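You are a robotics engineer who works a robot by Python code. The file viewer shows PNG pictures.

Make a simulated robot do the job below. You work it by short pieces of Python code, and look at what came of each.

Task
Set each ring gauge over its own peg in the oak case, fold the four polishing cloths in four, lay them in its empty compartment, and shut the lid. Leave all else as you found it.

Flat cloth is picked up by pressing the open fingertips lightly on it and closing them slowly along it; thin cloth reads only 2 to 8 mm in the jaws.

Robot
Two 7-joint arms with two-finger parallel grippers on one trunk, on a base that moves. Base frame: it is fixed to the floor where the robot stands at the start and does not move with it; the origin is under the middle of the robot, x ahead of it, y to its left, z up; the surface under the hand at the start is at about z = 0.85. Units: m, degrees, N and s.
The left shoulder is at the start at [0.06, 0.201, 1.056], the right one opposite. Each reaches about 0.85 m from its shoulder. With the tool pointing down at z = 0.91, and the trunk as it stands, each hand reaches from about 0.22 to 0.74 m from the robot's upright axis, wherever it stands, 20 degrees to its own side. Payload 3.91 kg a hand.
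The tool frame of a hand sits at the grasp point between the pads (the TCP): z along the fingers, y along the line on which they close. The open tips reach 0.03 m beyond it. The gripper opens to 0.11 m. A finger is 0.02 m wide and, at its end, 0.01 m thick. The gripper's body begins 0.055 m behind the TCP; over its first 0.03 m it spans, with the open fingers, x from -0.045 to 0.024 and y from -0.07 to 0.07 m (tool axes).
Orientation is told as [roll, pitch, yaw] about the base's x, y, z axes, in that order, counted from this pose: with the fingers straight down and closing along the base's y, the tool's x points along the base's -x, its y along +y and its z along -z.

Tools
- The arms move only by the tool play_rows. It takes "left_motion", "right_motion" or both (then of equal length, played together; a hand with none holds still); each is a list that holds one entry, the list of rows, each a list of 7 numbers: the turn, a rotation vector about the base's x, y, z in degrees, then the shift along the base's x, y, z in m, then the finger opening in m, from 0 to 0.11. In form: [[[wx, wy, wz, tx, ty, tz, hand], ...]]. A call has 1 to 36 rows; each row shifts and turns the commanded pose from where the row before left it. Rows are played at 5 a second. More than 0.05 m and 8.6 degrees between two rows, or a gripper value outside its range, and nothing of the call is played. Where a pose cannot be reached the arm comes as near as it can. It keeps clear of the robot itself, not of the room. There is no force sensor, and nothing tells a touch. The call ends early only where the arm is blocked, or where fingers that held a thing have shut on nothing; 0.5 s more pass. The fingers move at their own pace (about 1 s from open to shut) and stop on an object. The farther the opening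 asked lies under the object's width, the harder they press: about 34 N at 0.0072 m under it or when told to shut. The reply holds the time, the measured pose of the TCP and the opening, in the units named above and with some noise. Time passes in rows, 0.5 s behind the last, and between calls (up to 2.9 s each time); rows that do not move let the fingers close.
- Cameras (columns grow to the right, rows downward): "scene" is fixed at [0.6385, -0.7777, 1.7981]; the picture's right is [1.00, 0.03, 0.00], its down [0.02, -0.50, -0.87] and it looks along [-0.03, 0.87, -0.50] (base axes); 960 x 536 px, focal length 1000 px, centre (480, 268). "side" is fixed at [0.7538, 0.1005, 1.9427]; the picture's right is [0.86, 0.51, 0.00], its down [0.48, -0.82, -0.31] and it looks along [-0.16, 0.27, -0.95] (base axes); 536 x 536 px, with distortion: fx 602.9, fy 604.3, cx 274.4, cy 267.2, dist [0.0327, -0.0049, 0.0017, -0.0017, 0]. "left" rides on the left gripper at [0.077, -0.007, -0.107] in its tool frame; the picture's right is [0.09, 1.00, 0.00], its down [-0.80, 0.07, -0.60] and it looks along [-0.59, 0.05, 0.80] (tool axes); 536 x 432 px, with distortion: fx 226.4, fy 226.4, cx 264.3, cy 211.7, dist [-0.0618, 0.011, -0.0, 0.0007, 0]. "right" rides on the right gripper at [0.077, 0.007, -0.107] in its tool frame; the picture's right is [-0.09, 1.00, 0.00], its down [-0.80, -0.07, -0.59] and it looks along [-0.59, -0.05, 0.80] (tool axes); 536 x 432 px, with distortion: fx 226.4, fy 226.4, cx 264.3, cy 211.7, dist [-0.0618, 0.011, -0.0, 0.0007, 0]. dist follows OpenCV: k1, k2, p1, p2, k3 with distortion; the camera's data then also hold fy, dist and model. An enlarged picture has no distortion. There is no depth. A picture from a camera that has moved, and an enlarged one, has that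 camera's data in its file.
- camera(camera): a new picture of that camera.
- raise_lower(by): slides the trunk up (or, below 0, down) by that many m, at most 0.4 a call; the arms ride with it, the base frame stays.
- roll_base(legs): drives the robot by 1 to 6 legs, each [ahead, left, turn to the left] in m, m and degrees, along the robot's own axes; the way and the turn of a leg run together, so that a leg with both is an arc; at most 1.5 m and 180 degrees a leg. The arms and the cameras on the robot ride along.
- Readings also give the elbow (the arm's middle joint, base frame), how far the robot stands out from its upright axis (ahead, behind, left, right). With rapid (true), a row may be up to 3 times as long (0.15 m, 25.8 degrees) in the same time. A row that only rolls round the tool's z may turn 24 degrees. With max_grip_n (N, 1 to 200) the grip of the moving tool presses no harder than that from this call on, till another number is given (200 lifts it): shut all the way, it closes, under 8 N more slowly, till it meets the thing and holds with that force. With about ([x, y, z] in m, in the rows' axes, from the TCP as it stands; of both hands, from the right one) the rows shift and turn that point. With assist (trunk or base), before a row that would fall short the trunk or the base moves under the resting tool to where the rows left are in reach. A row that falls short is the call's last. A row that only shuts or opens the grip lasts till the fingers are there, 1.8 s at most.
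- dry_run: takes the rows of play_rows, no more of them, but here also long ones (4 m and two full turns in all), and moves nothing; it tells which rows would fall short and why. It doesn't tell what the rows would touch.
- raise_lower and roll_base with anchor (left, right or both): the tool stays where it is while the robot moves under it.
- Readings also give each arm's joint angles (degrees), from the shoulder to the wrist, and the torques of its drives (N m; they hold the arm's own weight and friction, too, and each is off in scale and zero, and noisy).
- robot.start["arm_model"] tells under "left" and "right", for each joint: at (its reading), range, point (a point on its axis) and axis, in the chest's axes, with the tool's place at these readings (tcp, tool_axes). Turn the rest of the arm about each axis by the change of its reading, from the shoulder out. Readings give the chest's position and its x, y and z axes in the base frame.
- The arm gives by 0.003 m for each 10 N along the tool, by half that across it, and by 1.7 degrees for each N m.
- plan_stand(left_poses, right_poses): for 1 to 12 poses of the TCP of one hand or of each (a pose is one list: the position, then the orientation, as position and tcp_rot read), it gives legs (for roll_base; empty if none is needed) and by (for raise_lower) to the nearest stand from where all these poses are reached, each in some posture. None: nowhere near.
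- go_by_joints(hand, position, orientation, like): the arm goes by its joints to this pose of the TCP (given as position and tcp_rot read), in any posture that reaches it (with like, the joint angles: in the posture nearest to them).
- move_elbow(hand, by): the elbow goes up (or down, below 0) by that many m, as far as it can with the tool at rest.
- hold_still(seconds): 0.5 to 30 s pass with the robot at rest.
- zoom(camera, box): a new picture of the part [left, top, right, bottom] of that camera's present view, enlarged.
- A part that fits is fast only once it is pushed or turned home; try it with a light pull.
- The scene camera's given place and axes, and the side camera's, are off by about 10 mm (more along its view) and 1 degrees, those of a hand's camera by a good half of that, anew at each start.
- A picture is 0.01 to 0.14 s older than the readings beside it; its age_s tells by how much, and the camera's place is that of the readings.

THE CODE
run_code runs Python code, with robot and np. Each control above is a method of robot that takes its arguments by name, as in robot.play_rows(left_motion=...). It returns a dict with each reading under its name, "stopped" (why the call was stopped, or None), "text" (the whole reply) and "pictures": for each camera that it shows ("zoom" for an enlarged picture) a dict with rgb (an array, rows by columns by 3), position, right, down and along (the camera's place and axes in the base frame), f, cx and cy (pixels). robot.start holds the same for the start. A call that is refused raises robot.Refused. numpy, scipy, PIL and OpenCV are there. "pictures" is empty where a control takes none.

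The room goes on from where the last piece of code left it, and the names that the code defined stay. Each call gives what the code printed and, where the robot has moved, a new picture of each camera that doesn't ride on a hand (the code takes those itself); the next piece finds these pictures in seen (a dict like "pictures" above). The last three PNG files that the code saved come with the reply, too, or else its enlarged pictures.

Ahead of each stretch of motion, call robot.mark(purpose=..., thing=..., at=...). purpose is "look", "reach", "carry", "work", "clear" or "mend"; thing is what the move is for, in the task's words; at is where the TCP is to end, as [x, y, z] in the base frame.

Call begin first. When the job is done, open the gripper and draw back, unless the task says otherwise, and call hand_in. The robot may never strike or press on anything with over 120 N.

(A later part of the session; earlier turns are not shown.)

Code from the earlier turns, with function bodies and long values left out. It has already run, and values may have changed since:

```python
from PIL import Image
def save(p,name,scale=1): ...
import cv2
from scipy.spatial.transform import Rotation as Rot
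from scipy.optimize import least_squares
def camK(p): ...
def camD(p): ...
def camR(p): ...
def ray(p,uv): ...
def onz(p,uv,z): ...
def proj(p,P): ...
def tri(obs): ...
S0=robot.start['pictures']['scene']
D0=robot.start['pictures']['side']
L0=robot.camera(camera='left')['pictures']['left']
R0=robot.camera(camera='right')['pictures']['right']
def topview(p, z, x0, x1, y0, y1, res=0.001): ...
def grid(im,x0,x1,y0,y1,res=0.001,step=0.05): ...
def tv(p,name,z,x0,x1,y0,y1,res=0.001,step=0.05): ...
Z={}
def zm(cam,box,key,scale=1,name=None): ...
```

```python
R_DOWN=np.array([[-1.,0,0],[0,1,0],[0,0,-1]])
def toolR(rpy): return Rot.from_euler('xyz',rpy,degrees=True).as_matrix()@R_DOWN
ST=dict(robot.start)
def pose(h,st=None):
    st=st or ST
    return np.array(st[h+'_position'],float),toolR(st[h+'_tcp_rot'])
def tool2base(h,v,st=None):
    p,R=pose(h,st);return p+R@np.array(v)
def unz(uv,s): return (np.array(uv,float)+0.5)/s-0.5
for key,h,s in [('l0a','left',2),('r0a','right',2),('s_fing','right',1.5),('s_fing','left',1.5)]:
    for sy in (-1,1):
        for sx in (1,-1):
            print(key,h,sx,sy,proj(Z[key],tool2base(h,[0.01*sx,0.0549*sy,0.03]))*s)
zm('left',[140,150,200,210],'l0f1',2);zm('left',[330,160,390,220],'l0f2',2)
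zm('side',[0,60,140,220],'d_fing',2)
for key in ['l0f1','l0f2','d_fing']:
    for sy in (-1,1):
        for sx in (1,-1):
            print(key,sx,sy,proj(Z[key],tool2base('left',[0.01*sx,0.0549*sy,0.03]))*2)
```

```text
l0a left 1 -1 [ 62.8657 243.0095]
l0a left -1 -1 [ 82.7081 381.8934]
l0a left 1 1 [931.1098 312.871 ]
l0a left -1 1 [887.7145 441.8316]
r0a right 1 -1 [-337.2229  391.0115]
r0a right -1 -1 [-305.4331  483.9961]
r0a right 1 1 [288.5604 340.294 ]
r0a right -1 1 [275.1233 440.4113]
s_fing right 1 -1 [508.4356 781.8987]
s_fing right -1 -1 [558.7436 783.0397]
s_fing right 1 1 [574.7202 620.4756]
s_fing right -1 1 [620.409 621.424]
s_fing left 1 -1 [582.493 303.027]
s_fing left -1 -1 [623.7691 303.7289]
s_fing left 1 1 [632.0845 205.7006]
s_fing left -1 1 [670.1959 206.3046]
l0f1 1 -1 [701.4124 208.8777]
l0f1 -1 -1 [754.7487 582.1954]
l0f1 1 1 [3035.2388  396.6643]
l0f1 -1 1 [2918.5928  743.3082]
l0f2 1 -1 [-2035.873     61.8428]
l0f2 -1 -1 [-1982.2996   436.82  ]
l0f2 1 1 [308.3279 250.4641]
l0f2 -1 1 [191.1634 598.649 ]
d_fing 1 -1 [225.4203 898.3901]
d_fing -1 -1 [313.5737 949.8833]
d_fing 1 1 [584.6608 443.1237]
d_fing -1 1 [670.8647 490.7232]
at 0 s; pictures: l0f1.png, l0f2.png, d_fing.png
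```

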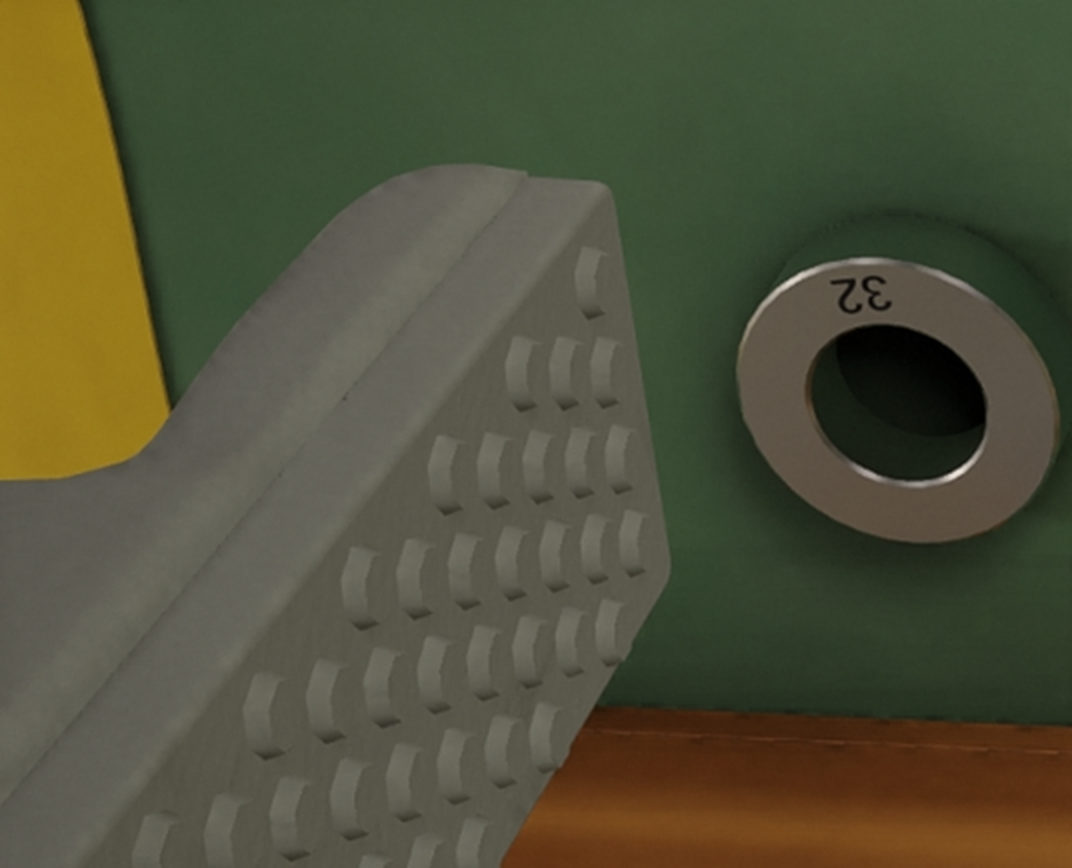

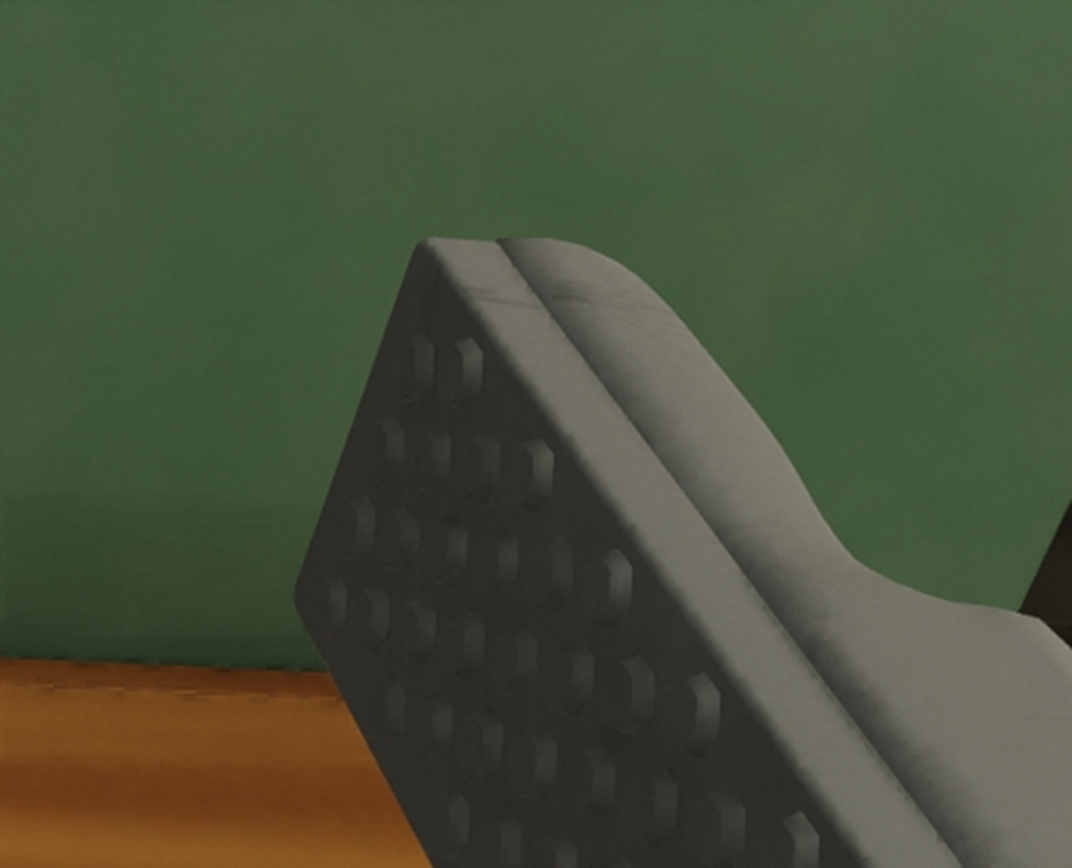

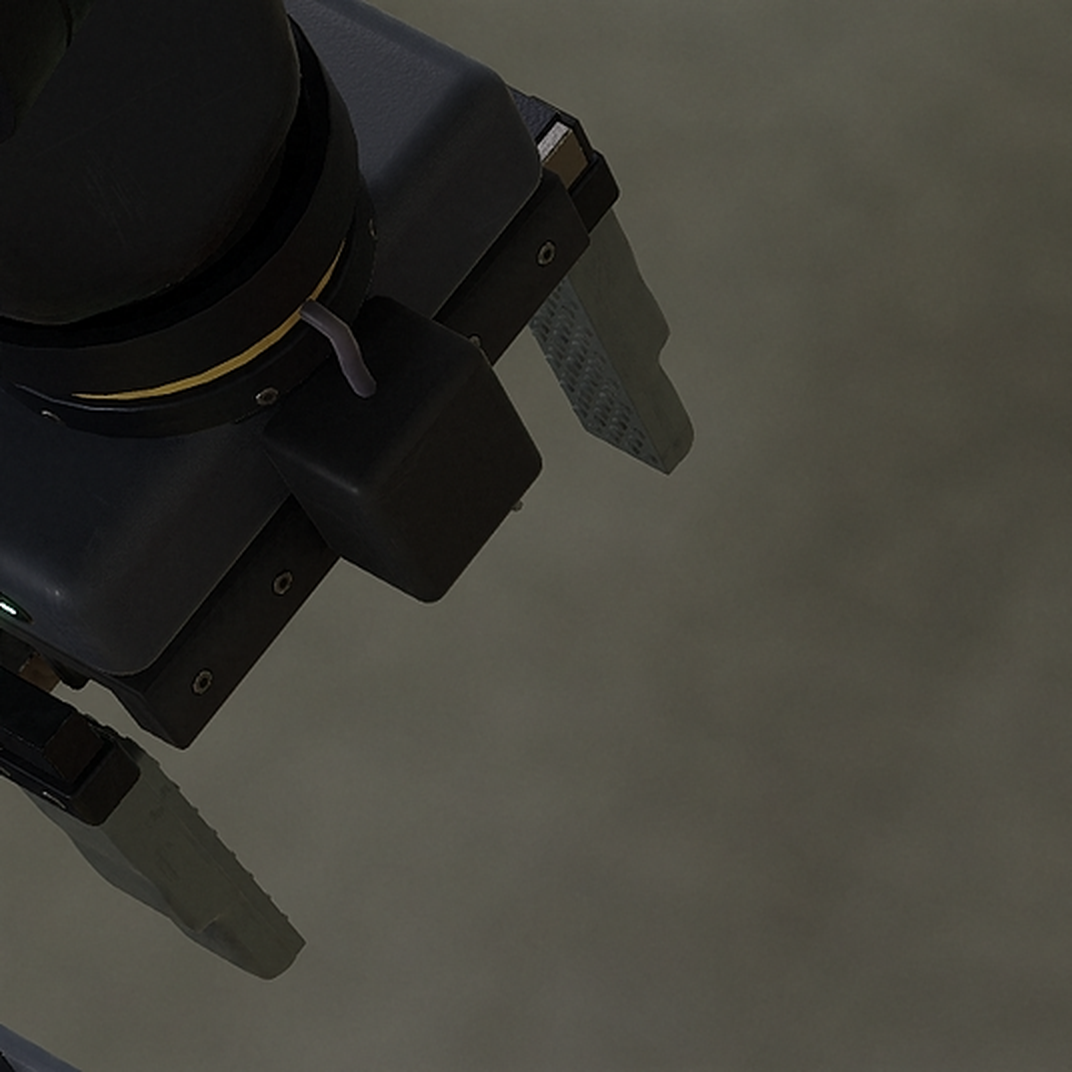

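```python
OBS=[]  # (cam, pic(no rgb), name or ('tip',hand,sx,sy,p,R,open), uv, sigma_px)
def meta(p): return {k:v for k,v in p.items() if k!='rgb'}
def add(cam,p,d,s=1,sig=None):
    for n,uv in d.items():
        sg=sig if sig else 0.7
        OBS.append((cam,meta(p),n,unz(uv,s),sg))
def addtip(cam,p,h,d,s=1,sig=1.0,st=None):
    st=st or ST;P,R=pose(h,st)
    for (sx,sy),uv in d.items(): OBS.append((cam,meta(p),('tip',sx,sy,P,R,st[h+'_opening']),unz(uv,s),sig))
add('side',Z['d_pegs'],{'p10':(561,155),'p13':(457,346),'p16':(349,547),'p19':(238,758),'p22':(834,287),'p25':(734,486),'p28':(631,693),'p32':(523,911)},2)
add('scene',Z['s_pegs'],{'p10':(402,173),'p13':(414,310),'p16':(429,460),'p19':(445,625),'p22':(710,174),'p25':(738,311),'p28':(767,461),'p32':(800,627)},1.5,1.0)
add('scene',Z['s_pegs'],{'cFL':(215,50),'cBL':(901,53)},1.5,1.5)
add('scene',Z['s_rings'],{'r25':(824,183),'r16':(359,564)},1.5,1.2)
add('side',Z['d_rings'],{'r25':(698,169),'r16':(332,328),'r32':(319,860)},2)
add('left',Z['l0a'],{'r16':(437,162),'r25':(640,326),'r32':(135.5,314)},2)
add('left',Z['l0a'],{'p19':(490,635),'p16':(637,641),'p13':(783,645),'p10':(928,649)},2,1.5)
add('right',Z['r0a'],{'r16':(477,229),'r25':(633.5,341),'r32':(199,399)},2)
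add('right',Z['r0a'],{'p13':(773,594),'p10':(912,582),'cFRb':(54,509),'cFR':(63,598),'cBL':(888,764)},2,1.5)
add('side',D0,{'cFL':(356,186.5),'cBL':(471.5,243),'cFR':(194.5,476),'tFL':(260,117),'y1':(65.5,429.5),'y2':(195.5,508)},1,1.0)
add('scene',Z['s_fing'],{'tFL':(834,494)},1.5,1.5)
add('left',L0,{'tFL':(428,122),'y1':(130,108.5),'y4':(22,106)},1,1.0)
add('right',R0,{'y1':(255,112),'y2':(268,215),'y4':(135,130)},1,1.0)
addtip('left',Z['l0f1'],'left',{(1,-1):(609,180),(-1,-1):(672,576)},2,2)
addtip('left',Z['l0f2'],'left',{(1,1):(423,235),(-1,1):(292,603)},2,2)
addtip('right',Z['r0a'],'right',{(1,1):(333,323),(-1,1):(319,428)},2,1.5)
addtip('right',R0,'right',{(1,-1):(185.5,175.5),(-1,-1):(193,199)},1,0.7)
addtip('side',Z['d_fing'],'left',{(-1,-1):(305,943),(-1,1):(668,474)},2,2)
addtip('scene',Z['s_fing'],'right',{(-1,1):(600,584)},1.5,2)
addtip('scene',Z['s_fing'],'left',{(-1,1):(655,162),(1,1):(614,162)},1.5,2)
CAMS=['scene','side','left','right']
CORR={c:np.zeros(6) for c in CAMS};PTS={};FG=np.array([0.0007,0.03])
def cor(cam,p,c=None):
    c=CORR[cam] if c is None else c
    R=camR(p);q=dict(p)
    q['position']=np.array(p['position'])+R.T@c[3:]
    R2=Rot.from_rotvec(c[:3]).as_matrix()@R
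    q['right'],q['down'],q['along']=R2;return q
LEVEL=[['p10','p13','p16','p19','p22','p25','p28','p32'],['cFL','cBL','cFR'],['tFL','y1','y2','y4','cFRb']]
def BA(verbose=True):
    global FG
    names=sorted({o[2] for o in OBS if isinstance(o[2],str)})
    for n in names:
        if n not in PTS:
            ob=[(cor(o[0],o[1]),o[3]) for o in OBS if isinstance(o[2],str) and o[2]==n]
            PTS[n]=tri(ob)[0] if len(ob)>1 else onz(ob[0][0],ob[0][1],0.85)
    idx={n:i for i,n in enumerate(names)}
    groups={}
    for o in OBS: groups.setdefault((o[0],o[1]['f'],o[1]['cx'],o[1]['cy'],tuple(o[1]['position']),tuple(o[1]['along'])),[]).append(o)
    gl=list(groups.values())
    def res(x,det=False):
        C={c:x[6*i:6*i+6] for i,c in enumerate(CAMS)};fg=x[24:26];P=x[26:26+3*len(names)].reshape(-1,3);E=x[26+3*len(names):].reshape(-1,6)
        r=[];dd=[]
        for g,e in zip(gl,E):
            cam=g[0][0];q=cor(cam,g[0][1],C[cam]+e)
            X=np.array([P[idx[o[2]]] if isinstance(o[2],str) else o[2][3]+o[2][4]@np.array([0.01*o[2][1],(o[2][5]/2+fg[0])*o[2][2],fg[1]]) for o in g])
            d=proj(q,X)-np.array([o[3] for o in g])
            r.append((d/np.array([o[4] for o in g])[:,None]).ravel())
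            r.append(e/(np.array([.001]*3+[.0005]*3) if cam in('left','right') else np.array([.0001]*3+[.0001]*3)))
            if det: dd+=[(cam,o[2] if isinstance(o[2],str) else 'tip',np.round(a/o[4],1)) for o,a in zip(g,d)]
        for c in CAMS:
            k=1 if c in('scene','side') else .6
            r.append(C[c]/(k*np.array([.015,.015,.015,.008,.008,.015])))
        r.append((fg-[0.0007,0.03])/[0.001,0.004])
        for L in LEVEL:
            z=np.array([P[idx[n]][2] for n in L if n in idx]);r.append((z-z.mean())/0.0005)
        return dd if det else np.concatenate(r)
    x0=np.r_[np.concatenate([CORR[c] for c in CAMS]),FG,np.concatenate([PTS[n] for n in names]),np.zeros(6*len(gl))]
    s=least_squares(res,x0,x_scale=0.001,loss='soft_l1',f_scale=2,max_nfev=25)
    x=s.x;cov=np.linalg.inv(s.jac.T@s.jac);sd=np.sqrt(np.diag(cov))
    for i,c in enumerate(CAMS): CORR[c]=x[6*i:6*i+6]
    FG=x[24:26]
    for n in names: PTS[n]=x[26+3*idx[n]:29+3*idx[n]]
    if verbose:
        print('cost',s.cost,'FG',FG,sd[24:26])
        for c in CAMS: print(c,np.degrees(CORR[c][:3]),CORR[c][3:])
        for n in names: print(n,PTS[n],sd[26+3*idx[n]:29+3*idx[n]])
        print([d for d in res(x,True) if np.abs(d[2]).max()>2])
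BA()
```

```text
cost 54.68884578204625 FG [0.0009 0.0204] [0.0004 0.0039]
scene [0.3336 0.0205 0.3949] [0.0027 0.0017 0.0253]
side [-0.2019  0.0569 -0.2515] [ 0.0005  0.0027 -0.0071]
left [-0.1386 -0.1528 -0.2517] [-0.0012  0.0052  0.0024]
right [ 0.3549  0.0627 -0.2998] [-0.0045  0.006  -0.0021]
cBL [0.8609 0.5958 0.9599] [0.0033 0.0041 0.0052]
cFL [0.6327 0.5901 0.9592] [0.0023 0.0041 0.0052]
cFR [0.6509 0.0255 0.9611] [0.0028 0.0019 0.0052]
cFRb [0.6502 0.0259 0.8685] [0.0044 0.0027 0.006 ]
p10 [0.6945 0.5322 0.9486] [0.0024 0.003  0.0049]
p13 [0.6967 0.4553 0.9484] [0.0023 0.0025 0.0049]
p16 [0.6993 0.378  0.9484] [0.0023 0.0022 0.0048]
p19 [0.7022 0.3007 0.9482] [0.0023 0.0019 0.0048]
p22 [0.7938 0.5359 0.9487] [0.0029 0.0032 0.0049]
p25 [0.7963 0.4584 0.9487] [0.0028 0.0027 0.0049]
p28 [0.7989 0.3814 0.9485] [0.0028 0.0024 0.0049]
p32 [0.8016 0.3036 0.9484] [0.0027 0.0021 0.0048]
r16 [0.4783 0.2578 0.8783] [0.0017 0.0017 0.005 ]
r25 [0.5526 0.363  0.8806] [0.0019 0.0022 0.005 ]
r32 [0.5669 0.1142 0.8805] [0.002  0.0015 0.0052]
tFL [0.3775 0.6705 0.8674] [0.0024 0.0052 0.0059]
y1 [ 0.409  -0.0252  0.8674] [0.0021 0.0021 0.0059]
y2 [ 0.6707 -0.0201  0.8683] [0.003  0.0022 0.0059]
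y4 [ 0.4132 -0.2727  0.8651] [0.0034 0.0053 0.0061]
[('left', 'y4', array([ 2.8, -1.6])), ('right', 'y4', array([ 2.9, -2.5]))]
at 0 s; pictures: none, as the robot has not moved
```

```python
Sc=cor('scene',S0);Dc=cor('side',D0);Lc=cor('left',L0);Rc=cor('right',R0)
print('lid top left',tri([(Sc,(682,157)),(Dc,(535,194))]))
print('handle',tri([(Sc,(750,290)),(Dc,(452,417))]),tri([(Sc,(733,250)),(Dc,(491,349))]))
print('base front',tri([(Lc,(232,36)),(Rc,(308,20))]), onz(Dc,(122,325),0.3),onz(Dc,(35,268),0.3),onz(Lc,(200,36),0.3),onz(Rc,(260,31),0.3))
for y in (0.0,0.1,0.2):
    d=ray(Sc,(120,480))[0];print('chest front if y',y,Sc['position']+d*(y-Sc['position'][1])/d[1])
P=[list(PTS[n]+[0,0,dz])+[0,0,2] for n,dz in [('r16',0.01),('r25',0.01),('r32',0.01),('p16',0.06),('p25',0.06),('p32',0.06),('p25',0)]]
P=[[float(a) for a in p] for p in P]
print(robot.plan_stand(left_poses=P)['text'])
print('divider',onz(Sc,(517,437),0.955),onz(Sc,(675,437),0.955),onz(Dc,(271,360),0.955),onz(Dc,(380,418),0.955))
```

```text
lid top left (array([0.884 , 0.5834, 1.196 ]), [[-2.0, -0.0], [1.8, 1.1]])
handle (array([0.9206, 0.2627, 1.1677]), [[-4.5, 0.1], [3.6, 2.7]]) (array([0.9247, 0.3689, 1.1627]), [[-0.8, 0.0], [0.7, 0.5]])
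base front (array([0.2409, 0.155 , 0.4071]), [[-0.1, -0.7], [0.1, 0.7]]) [0.1936 0.2096 0.3   ] [-0.1168  0.2215  0.3   ] [0.2481 0.016  0.3   ] [ 0.2489 -0.0046  0.3   ]
chest front if y 0.0 [0.2502 0.     1.083 ]
chest front if y 0.1 [0.1986 0.1    0.9904]
chest front if y 0.2 [0.147  0.2    0.8977]
legs: [[0.3, 0.15, 0.0]]
by: -0.1
divider [0.6559 0.2387 0.955 ] [0.8577 0.2476 0.955 ] [0.6631 0.2403 0.955 ] [0.8604 0.249  0.955 ]
at 0 s; pictures: scene, side
```

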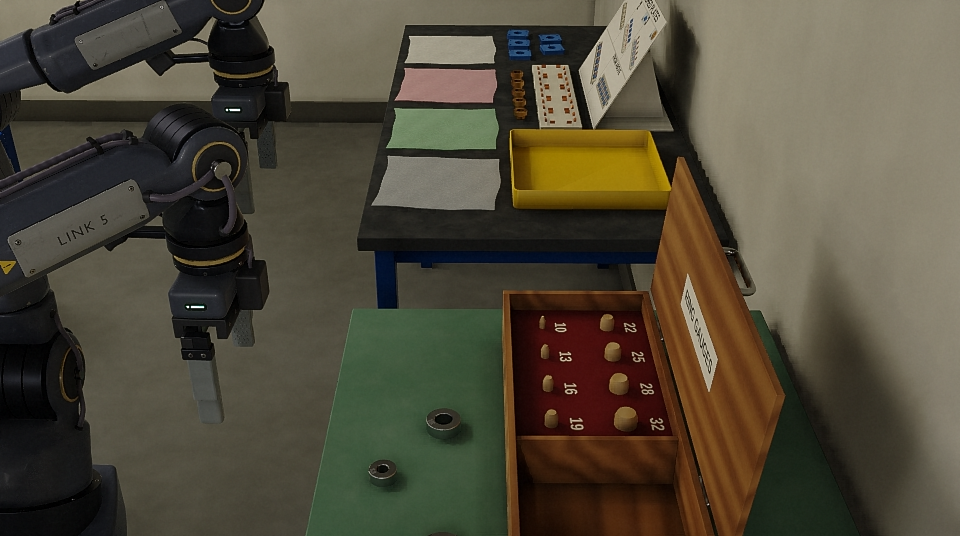

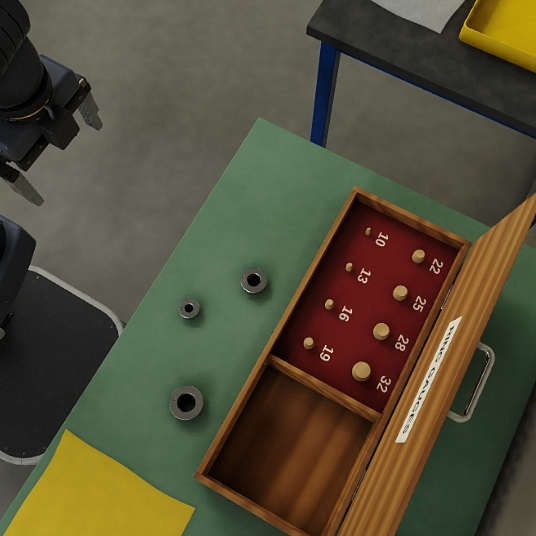

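```python
AM=robot.start['arm_model']
def fk(h,q,full=False):
    m=AM[h];R=np.eye(3);t=np.zeros(3);pts=[];axs=[]
    for i in range(7):
        a=np.array(m['axis'][i]);a=a/np.linalg.norm(a);p=np.array(m['point'][i])
        pts.append(R@p+t);axs.append(R@a)
        Ri=Rot.from_rotvec(a*np.radians(q[i]-m['at'][i])).as_matrix()
        t=R@(p-Ri@p)+t;R=R@Ri
    P=R@np.array(m['tcp'])+t;RT=R@np.array(m['tool_axes']).T
    return (P,RT,np.array(pts),np.array(axs)) if full else (P,RT)
def ik(h,P,R,q0,base=(0,0,0),cz=1.056,it=80):
    Rb=Rot.from_euler('z',base[2],degrees=True).as_matrix()
    Pc=Rb.T@(np.array(P)-np.array([base[0],base[1],cz]))-[0.0025,0.001,0];Rc_=Rb.T@R
    rg=np.array(AM[h]['range']);q=np.array(q0,float);mid=rg.mean(1);half=(rg[:,1]-rg[:,0])/2
    for k in range(it):
        p,r,pts,axs=fk(h,q,True)
        e=np.r_[Pc-p,0.3*Rot.from_matrix(Rc_@r.T).as_rotvec()]
        J=np.r_[np.cross(axs,p-pts).T,0.3*axs.T]
        Ji=J.T@np.linalg.inv(J@J.T+1e-4*np.eye(6))
        u=(q-mid)/half;g=-0.15*u**5 if k<it-10 else 0*u
        dq=Ji@e+(np.eye(7)-Ji@J)@g
        dq=np.clip(dq,-.25,.25);q=np.clip(q+np.degrees(dq),rg[:,0]+1,rg[:,1]-1)
    p,r,pts,axs=fk(h,q,True)
    return np.round(q),round(np.linalg.norm(Pc-p),4),round(np.degrees(np.linalg.norm(Rot.from_matrix(Rc_@r.T).as_rotvec())),1),Rb@pts[3]+[base[0],base[1],cz]
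for base in [(0.17,0.12,0),(0.19,0.08,0)]:
    q=ST['left_joint angles'];print(base)
    for n,dz in [('r16',0.08),('r16',0.01),('p16',0.08),('r25',0.01),('p25',0.08),('p25',0),('r32',0.01),('p32',0.08)]:
        o=ik('left',PTS[n]+[0,0,dz],toolR([0,0,2]),q,base);q=o[0];print(n,dz,o)
```

```text
(0.17, 0.12, 0)
r16 0.08 (array([-78.,  29., -68., 130.,  11.,  44.,   6.]), np.float64(0.0), np.float64(0.0), array([0.2611, 0.271 , 1.3891]))
r16 0.01 (array([-59.,  37., -51., 133.,  18.,  27.,  -1.]), np.float64(0.0), np.float64(0.0), array([0.3322, 0.2492, 1.3701]))
p16 0.08 (array([-31.,  39., -50.,  79.,  10.,  70., -12.]), np.float64(0.0), np.float64(0.0), array([0.4121, 0.307 , 1.34  ]))
r25 0.01 (array([-34.,  34., -49., 120.,   9.,  33., -14.]), np.float64(0.0), np.float64(0.0), array([0.3848, 0.3159, 1.3562]))
p25 0.08 (array([ -6.,  53., -36.,  42.,   9.,  86., -15.]), np.float64(0.0), np.float64(0.0), array([0.4965, 0.366 , 1.2576]))
p25 0 (array([ -4.,  56., -33.,  50.,   8.,  74., -15.]), np.float64(0.0), np.float64(0.0), array([0.5075, 0.3699, 1.2412]))
r32 0.01 (array([-47.,  47., -20., 105.,  -4.,  40.,  37.]), np.float64(0.0), np.float64(0.0), array([0.399 , 0.2288, 1.3334]))
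p32 0.08 (array([-16.,  54., -21.,  46.,  -3.,  83.,   5.]), np.float64(0.0), np.float64(0.0), array([0.4898, 0.3199, 1.271 ]))
(0.19, 0.08, 0)
r16 0.08 (array([-82.,  23., -78., 135.,   3.,  42.,   4.]), np.float64(0.0), np.float64(0.0), array([0.2656, 0.2657, 1.3936]))
r16 0.01 (array([-56.,  32., -55., 139.,  14.,  25.,  -6.]), np.float64(0.0), np.float64(0.0), array([0.3473, 0.2389, 1.3769]))
p16 0.08 (array([-30.,  37., -55.,  82.,  11.,  69., -18.]), np.float64(0.0), np.float64(0.0), array([0.4234, 0.2774, 1.3457]))
r25 0.01 (array([-31.,  31., -53., 122.,  10.,  32., -22.]), np.float64(0.0), np.float64(0.0), array([0.3979, 0.2942, 1.3594]))
p25 0.08 (array([ -4.,  50., -39.,  45.,  10.,  84., -20.]), np.float64(0.0), np.float64(0.0), array([0.5067, 0.34  , 1.2666]))
p25 0 (array([ -1.,  53., -35.,  53.,   9.,  72., -20.]), np.float64(0.0), np.float64(0.0), array([0.5189, 0.345 , 1.2491]))
r32 0.01 (array([-48.,  43., -25., 113.,  -1.,  36.,  31.]), np.float64(0.0), np.float64(0.0), array([0.4025, 0.2021, 1.3469]))
p32 0.08 (array([-15.,  49., -25.,  54.,  -1.,  79.,   0.]), np.float64(0.0), np.float64(0.0), array([0.4924, 0.2942, 1.2902]))
at 0 s; pictures: none, as the robot has not moved
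```

```python
CMD={}
def upd(r):
    for k,v in r.items():
        if k not in('pictures','text'): ST[k]=v
    return r
def sync(h=None):
    for hh in ([h] if h else ['left','right']):
        P,R=pose(hh);CMD[hh]=[P,R,CMD[hh][2] if hh in CMD else 0.11]
def show():
    for h in('left','right'):
        print(h,ST[h+'_position'],ST[h+'_tcp_rot'],ST[h+'_opening'],'q',ST[h+'_joint angles'],'tq',ST[h+'_joint torques'])
    print('base',ST['robot x, y, heading'],'chest',ST['chest position'],'t',ST['time'],'stopped',ST['stopped'])
PIC={}
def cam(c,key=None,scale=2,sv=True):
    p=robot.camera(camera=c)['pictures'][c];key=key or c;PIC[key]=p
    if sv: save(p,key+'.png',scale)
    return p
robot.mark(purpose='reach',thing='ring gauge 16',at=[0.52,0.387,1.30])
r=upd(robot.roll_base(legs=[[0.17,0.11,0]]));sync();print(r['text'])
L1=cam('left','L1');R1=cam('right','R1')
```

```text
time: 1.9
left_position: [0.5187, 0.3878, 1.2991]
left_tcp_rot: [-0.1, 0.2, 0.0]
left_opening: 0.1098
left_joint angles: [-89.3, 15.8, -97.8, 68.1, -4.4, 111.1, -10.0]
left_joint torques: [-2.7, 2.49, -0.17, -5.66, 0.03, 0.08, -0.01]
left_elbow: [0.23, 0.336, 1.393]
right_position: [0.5469, 0.1117, 1.2308]
right_tcp_rot: [-0.1, 0.2, 0.0]
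right_opening: 0.1098
right_joint angles: [-50.3, 24.4, -7.5, 69.4, -11.5, 100.1, 42.4]
right_joint torques: [-3.42, -8.97, 0.96, -6.36, 0.01, 0.05, -0.03]
right_elbow: [0.319, -0.096, 1.382]
trunk travel left (down, up): [-0.5, 0.09]
robot x, y, heading: [0.169, 0.11, 0.2]
stands out: [0.43, 0.29, 0.35, 0.3]
chest position: [0.1708, 0.1104, 1.056]
chest axes: [[1.0, 0.0, -0.0015], [0.0, 1.0, -0.0007], [0.0015, 0.0007, 1.0]]
at 2 s; pictures: scene, side, L1.png, R1.png
```

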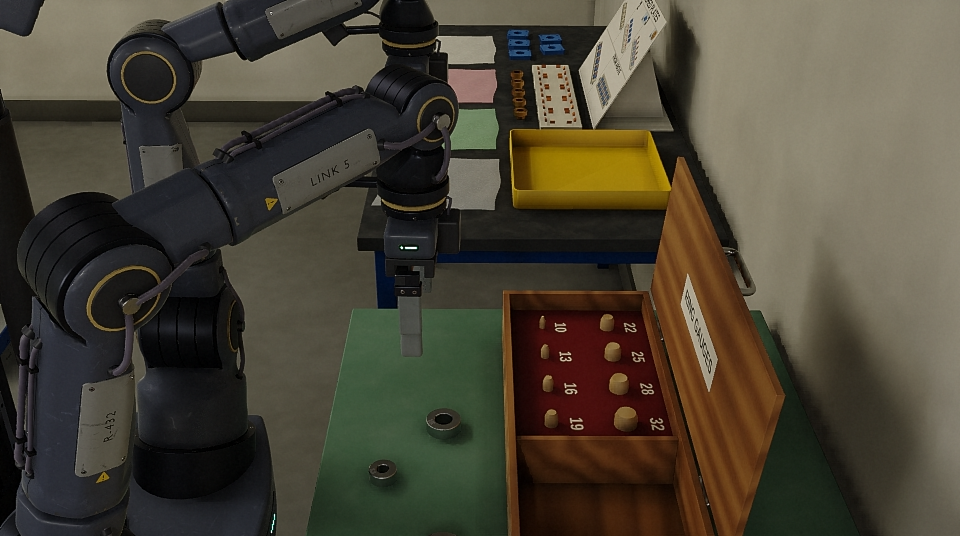

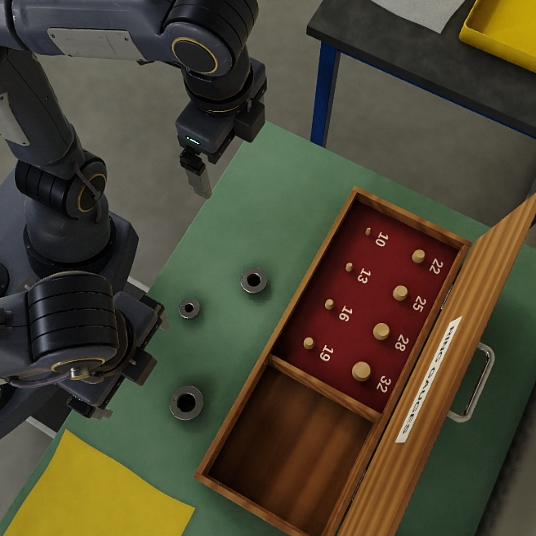

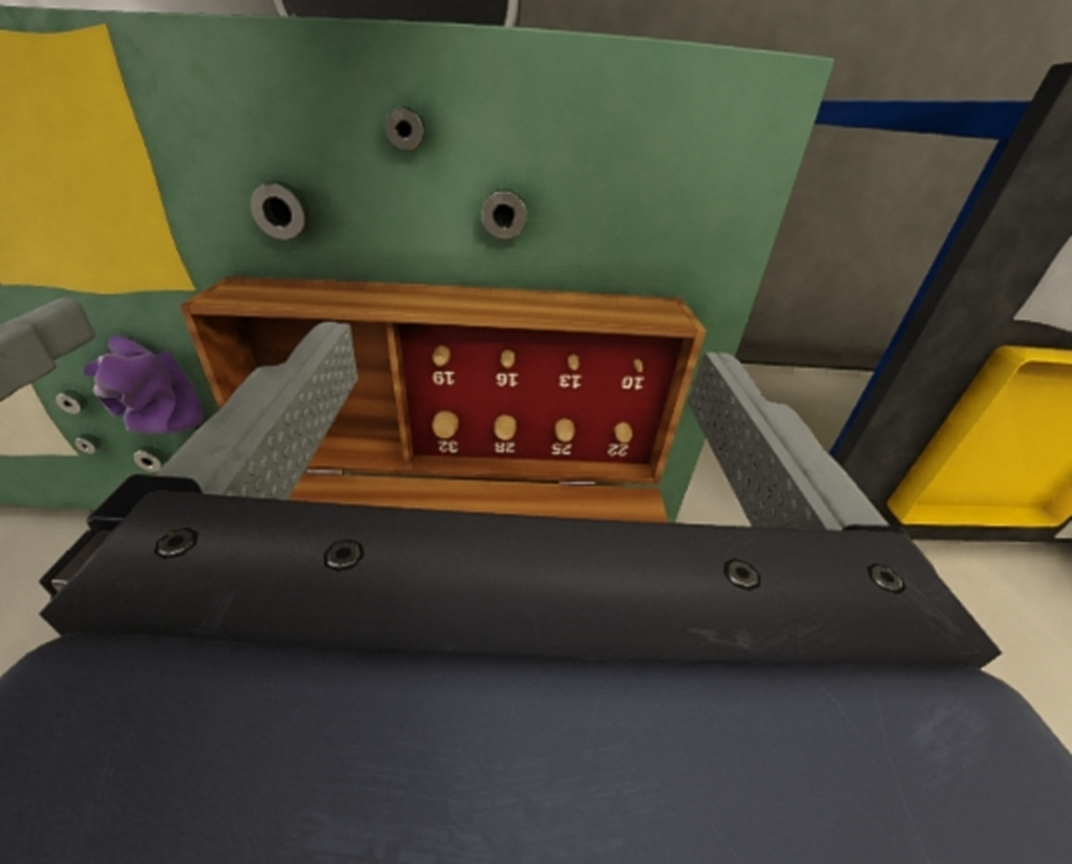

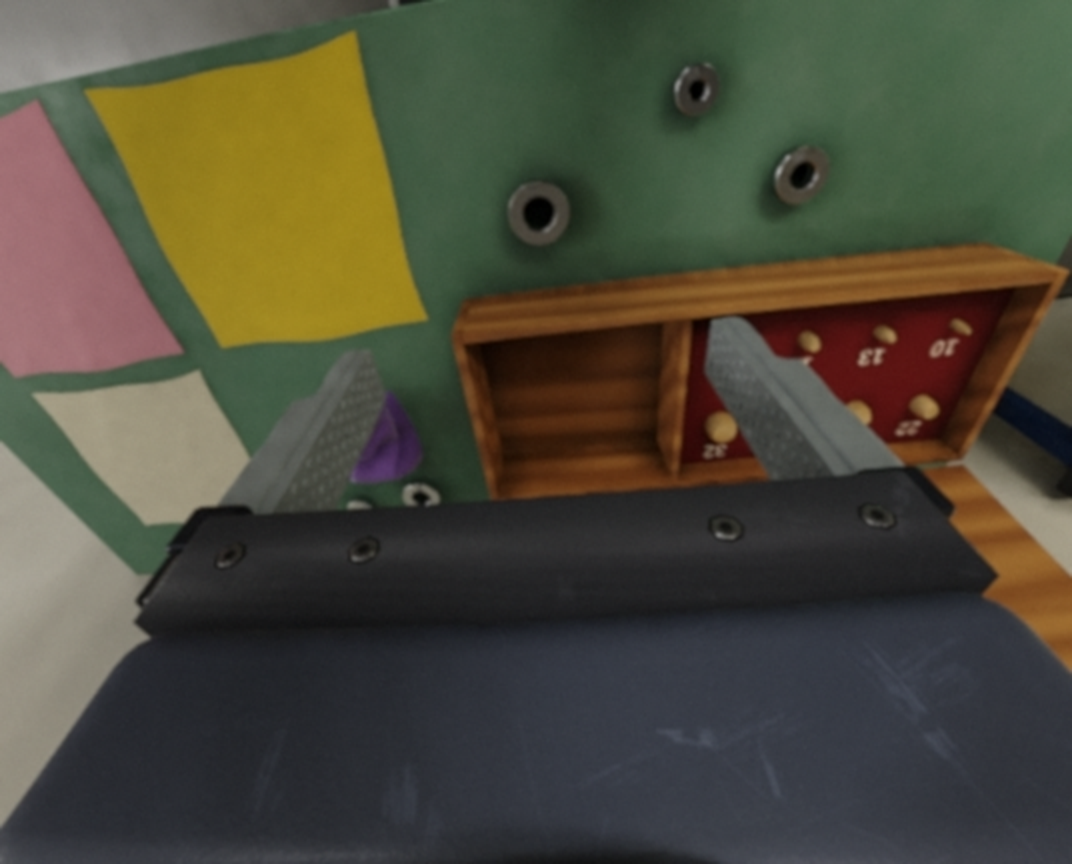

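```python
zm('left',[10,150,120,260],'l1a',2)
zm('left',[110,40,370,250],'l1b',2)
zm('right',[220,20,535,250],'r1b',2)
```

```text
at 2 s; pictures: l1a.png, l1b.png, r1b.png
```

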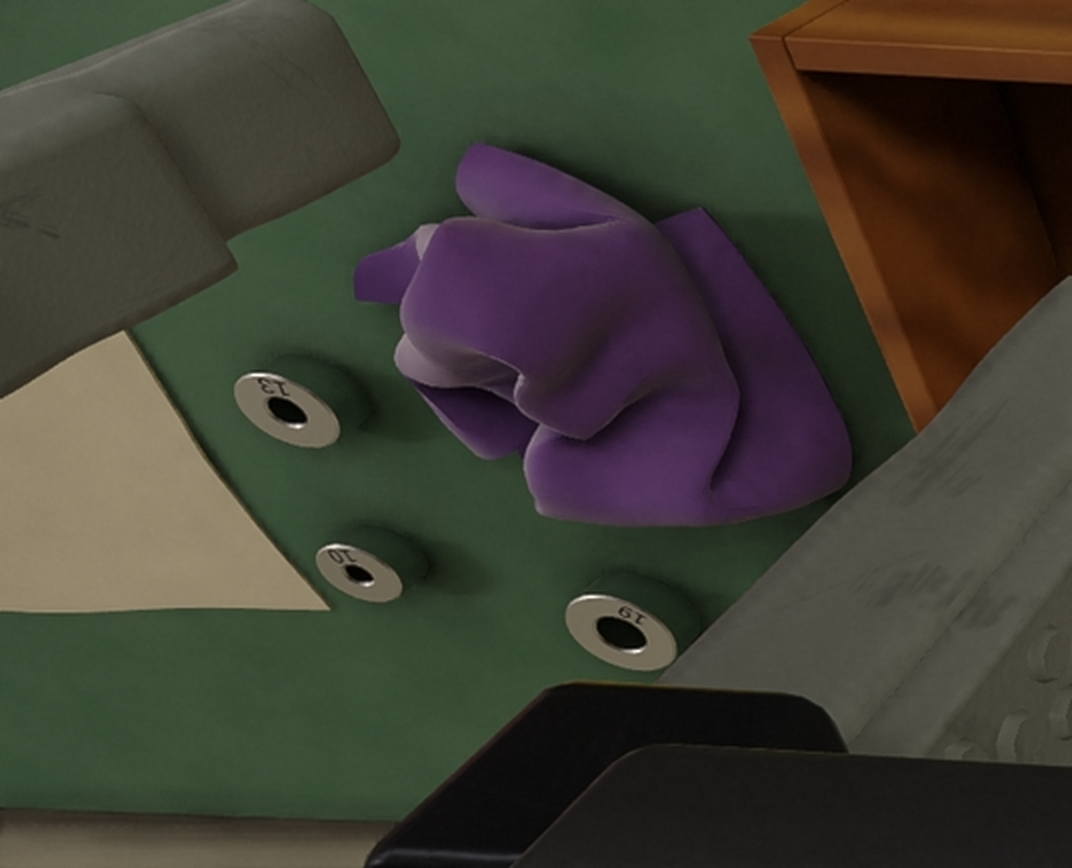

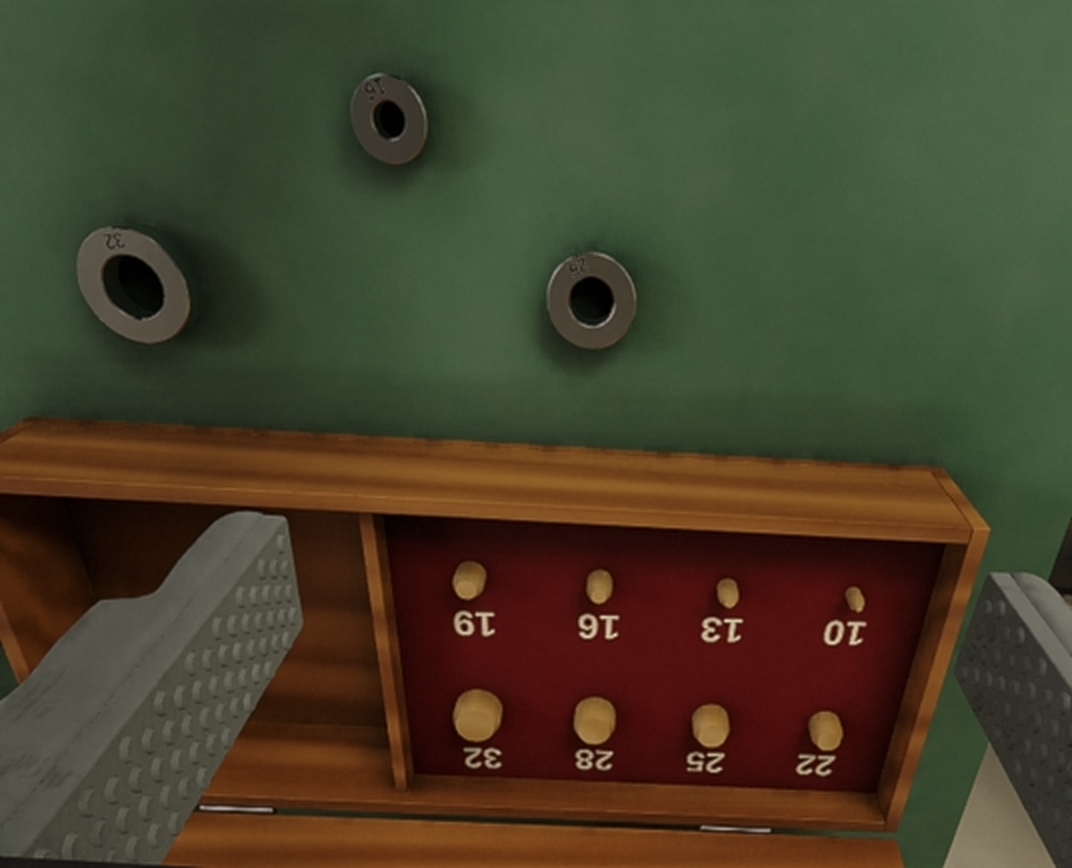

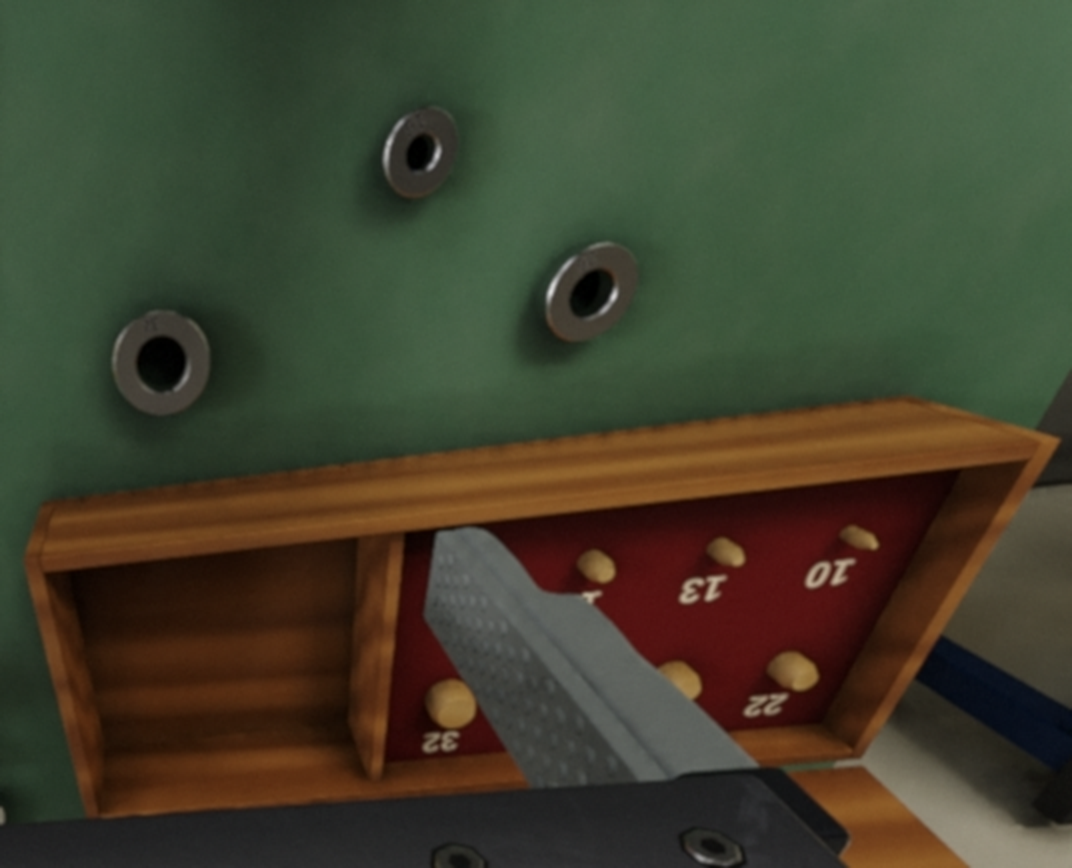

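```python
from scipy import ndimage as ndi
SIZES=[10,13,16,19,22,25,28,32]
PG=dict(c=0.0005,t=0.003,H=0.022,hc=0.007)
def pegpoly(q,top,d,g):
    th=np.linspace(0,2*np.pi,48,endpoint=False);R=d/2000-g['c']
    P=np.concatenate([np.c_[top[0]+r*np.cos(th),top[1]+r*np.sin(th),np.full(48,top[2]-dz)] for r,dz in[(R-g['t'],0),(R,g['hc']),(R,g['H'])]])
    uv=proj(q,P);return uv[cv2.convexHull(uv.astype(np.float32),returnPoints=False).ravel()]
def pegcontour(p,uv):
    a=np.asarray(p['rgb']).astype(float);a=cv2.GaussianBlur(a,(0,0),0.6)
    m=(a[...,1]>0.5*a[...,0])&(a[...,1]>30)&(a[...,2]<0.68*a[...,0])
    lab,n=ndi.label(m);u,v=int(round(uv[0])),int(round(uv[1]))
    if not(0<=u<m.shape[1] and 0<=v<m.shape[0]): return None
    if lab[v,u]==0:
        d,ix=ndi.distance_transform_edt(lab==0,return_indices=True);l=lab[ix[0][v,u],ix[1][v,u]]
    else: l=lab[v,u]
    mm=ndi.binary_fill_holes(lab==l)
    c,_=cv2.findContours(mm.astype(np.uint8),cv2.RETR_EXTERNAL,cv2.CHAIN_APPROX_NONE)
    return max(c,key=len).reshape(-1,2).astype(float)
def polydist(poly,pts):
    c=poly.astype(np.float32).reshape(-1,1,2)
    return np.array([cv2.pointPolygonTest(c,(float(x),float(y)),True) for x,y in pts])
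def fitpeg(camn,p,d,top=None):
    q=cor(camn,p);top=PTS['p%d'%d] if top is None else top
    poly=pegpoly(q,top,d,PG);c=pegcontour(p,poly.mean(0))
    if c is None: return None
    c=c[::max(1,len(c)//60)]
    s=least_squares(lambda x:polydist(poly+x[:2],c)-x[2],np.r_[c.mean(0)-poly.mean(0),0]+0.01,diff_step=None,x_scale=1,loss='soft_l1',jac=lambda x:np.c_[(polydist(poly+x[:2]+[.2,0],c)-polydist(poly+x[:2]-[.2,0],c))/.4,(polydist(poly+x[:2]+[0,.2],c)-polydist(poly+x[:2]-[0,.2],c))/.4,-np.ones(len(c))])
    return proj(q,top)+s.x[:2],s.x,np.sqrt(np.mean(s.fun**2))
# shape from the scene view
q=cor('scene',Z['s_pegs']);cs={d:pegcontour(Z['s_pegs'],pegpoly(q,PTS['p%d'%d],d,PG).mean(0))[::4] for d in SIZES}
def f(x):
    g=dict(zip(['c','t','H','hc'],x[:4]/1000));return np.concatenate([polydist(pegpoly(q,PTS['p%d'%d],d,g)+x[4:6]-10,cs[d])-0.5 for d in SIZES])
s=least_squares(f,[0.5,3,22,7,10,10],diff_step=0.02,loss='soft_l1');print(s.x,np.sqrt(np.mean(s.fun**2)))
PG=dict(zip(['c','t','H','hc'],s.x[:4]/1000))
zm('left',[200,160,330,230],'l1p',2)
for camn,key in[('side','d_pegs'),('left','l1p'),('right','r1b')]:
    for d in SIZES: print(key,d,fitpeg(camn,Z[key],d))
```

```text
[ 0.7026  2.6375 19.6781  7.678   8.9271  9.8679] 1.7399458923441629
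d_pegs 10 (array([279.4965,  76.1421]), array([-0.1294, -0.4537,  0.0395]), np.float64(0.27785154682238733))
d_pegs 13 (array([227.8562, 172.8919]), array([ 0.0859,  0.0089, -0.0146]), np.float64(0.2910162034334415))
d_pegs 16 (array([173.6257, 273.7922]), array([-0.5149, -0.01  ,  0.1094]), np.float64(0.793486972958609))
d_pegs 19 (array([117.3925, 379.1598]), array([-1.1014, -0.1452,  0.1483]), np.float64(0.8422852700251626))
d_pegs 22 (array([416.1016, 143.5748]), array([-0.672 ,  0.3554,  0.2032]), np.float64(0.5525402666814133))
d_pegs 25 (array([366.4351, 243.1522]), array([-0.7604,  0.0237,  0.1958]), np.float64(0.7806425317807841))
d_pegs 28 (array([314.7186, 347.1387]), array([-0.9239,  0.3364,  0.2367]), np.float64(0.7430420600136044))
d_pegs 32 (array([260.4621, 455.3797]), array([-1.2197, -0.571 ,  0.4133]), np.float64(0.9918898312364139))
l1p 10 (array([493.9831, 177.2401]), array([ 2.5648,  0.8196, -0.1014]), np.float64(0.3495071566313682))
l1p 13 (array([358.2125, 170.5092]), array([ 2.2763,  1.0163, -0.1453]), np.float64(0.34412698701851746))
l1p 16 (array([220.9134, 163.903 ]), array([ 2.4677,  0.7116, -0.1727]), np.float64(0.3367510211590516))
l1p 19 (array([ 81.9926, 157.0747]), array([ 2.4935, -0.0454, -0.0803]), np.float64(0.3268161861928073))
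l1p 22 (array([461.972 , 315.6184]), array([1.1137, 0.7031, 0.0897]), np.float64(0.3225728781650601))
l1p 25 (array([339.6175, 310.3394]), array([ 1.5522,  0.426 , -0.0895]), np.float64(0.36760939866887815))
l1p 28 (array([215.966 , 304.8215]), array([ 1.2375,  0.1438, -0.1001]), np.float64(0.3145416705486486))
l1p 32 (array([ 91.2691, 299.464 ]), array([ 2.0022, -0.1472,  0.0756]), np.float64(0.32502464032905576))
r1b 10 (array([437.4231, 272.6024]), array([ 0.5645, -0.3761, -0.2468]), np.float64(0.3044090671396788))
r1b 13 (array([369.2776, 279.9037]), array([ 0.1419, -0.2026, -0.3007]), np.float64(0.3328629801695772))
r1b 16 (array([303.104 , 287.1767]), array([ 0.2545, -0.2351, -0.3931]), np.float64(0.3102499709185454))
r1b 19 (array([218.0471, 290.6704]), array([-20.1491,  -3.9947,   7.0577]), np.float64(0.2921857057619479))
r1b 22 (array([402.6429, 340.0411]), array([ 0.4715, -0.0754, -0.3583]), np.float64(0.3023087991186914))
r1b 25 (array([344.7635, 343.454 ]), array([ 2.1985, -2.4776,  1.5374]), np.float64(1.8960772926851783))
r1b 28 (array([250.1507, 368.976 ]), array([-34.4147,  17.4842,   9.7327]), np.float64(0.15268551407403616))
r1b 32 (array([227.5104, 359.9383]), array([ 0.0662,  2.8583, -2.8511]), np.float64(4.219536404105619))
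at 2 s; pictures: l1p.png
```

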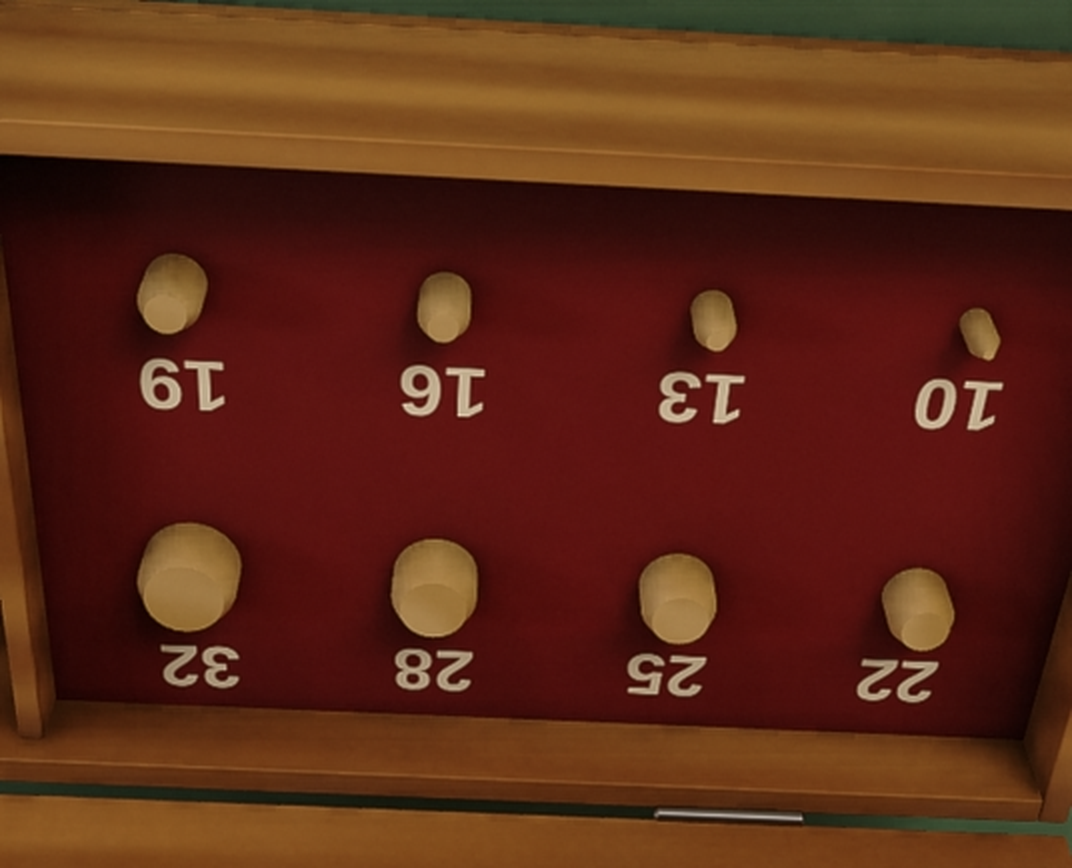

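```python
def addpegs(camn,p,ds,sig=0.5):
    for d in ds:
        o=fitpeg(camn,p,d)
        if o and o[2]<0.6 and abs(o[1][2])<0.8: OBS.append((camn,meta(p),'p%d'%d,o[0],sig))
        else: print('skip',d,o)
addpegs('left',Z['l1p'],SIZES);addpegs('right',Z['r1b'],[10,13,16,22])
add('left',Z['l1b'],{'r16':(389,119),'r25':(591.5,300.5),'r32':(133.5,286),'cFL':(990,529),'cBL':(896,831),'cFRb':(26,419)},2)
add('right',Z['r1b'],{'r16':(420,153),'r25':(591,292),'r32':(161,363),'cFL':(1060,440),'cBL':(861,756),'cFR':(25,553),'cFRb':(42,504)},2)
add('left',Z['l1a'],{'r13':(287,409),'r10':(359,572),'r19':(621,631),'cFR':(750,39)},2,1.0)
add('right',R1,{'r19':(421,493),'y1':(356,30),'y2':(428,320),'y4':(83,89)},2,0.7)
add('left',L1,{'y1':(106,24),'y2':(195,290),'tFL':(833,59)},2,0.7)
LEVEL.append(['r13','r10','r19','r16'])
for n,uv in {'r13':(287,409),'r10':(359,572),'r19':(621,631)}.items(): PTS[n]=onz(cor('left',Z['l1a']),unz(uv,2),0.878)
BA()
tv(cor('left',L1),'a.png',0.865,0.3,1.15,-0.8,0.8,0.0013);tv(cor('right',R1),'b.png',0.865,0.3,1.15,-0.8,0.8,0.0013)
```

```text
cost 128.3755481014034 FG [0.0013 0.0277] [0.0004 0.003 ]
scene [ 0.4574 -0.1354  0.2133] [0.0003 0.0071 0.026 ]
side [-0.3818 -0.0094 -0.2677] [ 0.0011  0.0082 -0.0044]
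left [-0.4307 -0.3745 -0.2187] [-0.0019  0.0018  0.0078]
right [ 0.2028  0.3393 -0.1895] [-0.0035  0.0025  0.0023]
cBL [0.8644 0.6014 0.9448] [0.0019 0.002  0.0035]
cFL [0.6352 0.5943 0.9449] [0.0014 0.0018 0.0035]
cFR [0.6514 0.0245 0.9446] [0.0015 0.0013 0.0035]
cFRb [0.6538 0.0225 0.8524] [0.0017 0.0014 0.0037]
p10 [0.6963 0.537  0.9352] [0.0014 0.0014 0.0034]
p13 [0.6985 0.4588 0.9354] [0.0013 0.0012 0.0034]
p16 [0.701  0.3807 0.9355] [0.0013 0.0011 0.0034]
p19 [0.7035 0.3025 0.9355] [0.0012 0.001  0.0034]
p22 [0.7965 0.5401 0.9354] [0.0016 0.0015 0.0034]
p25 [0.7989 0.4619 0.9354] [0.0015 0.0014 0.0034]
p28 [0.8012 0.3838 0.9355] [0.0015 0.0012 0.0034]
p32 [0.8037 0.3056 0.9353] [0.0015 0.0012 0.0034]
r10 [ 0.9325 -0.2786  0.8669] [0.0034 0.0036 0.0034]
r13 [ 0.8518 -0.2651  0.8669] [0.0029 0.0033 0.0034]
r16 [0.4782 0.259  0.8668] [0.0011 0.001  0.0033]
r19 [ 0.9553 -0.185   0.867 ] [0.0035 0.0033 0.0034]
r25 [0.553  0.3652 0.8682] [0.0012 0.0011 0.0034]
r32 [0.5674 0.1143 0.8685] [0.0012 0.001  0.0035]
tFL [0.377  0.6776 0.8523] [0.0018 0.0027 0.0037]
y1 [ 0.4086 -0.0269  0.8524] [0.0014 0.0013 0.0037]
y2 [ 0.6724 -0.022   0.8524] [0.0018 0.0015 0.0037]
y4 [ 0.4167 -0.2888  0.8524] [0.0018 0.0025 0.0037]
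[('right', 'cFR', array([0.4, 2.8])), ('right', 'r19', array([-40.6,  10.2]))]
at 2 s; pictures: a.png, b.png
```

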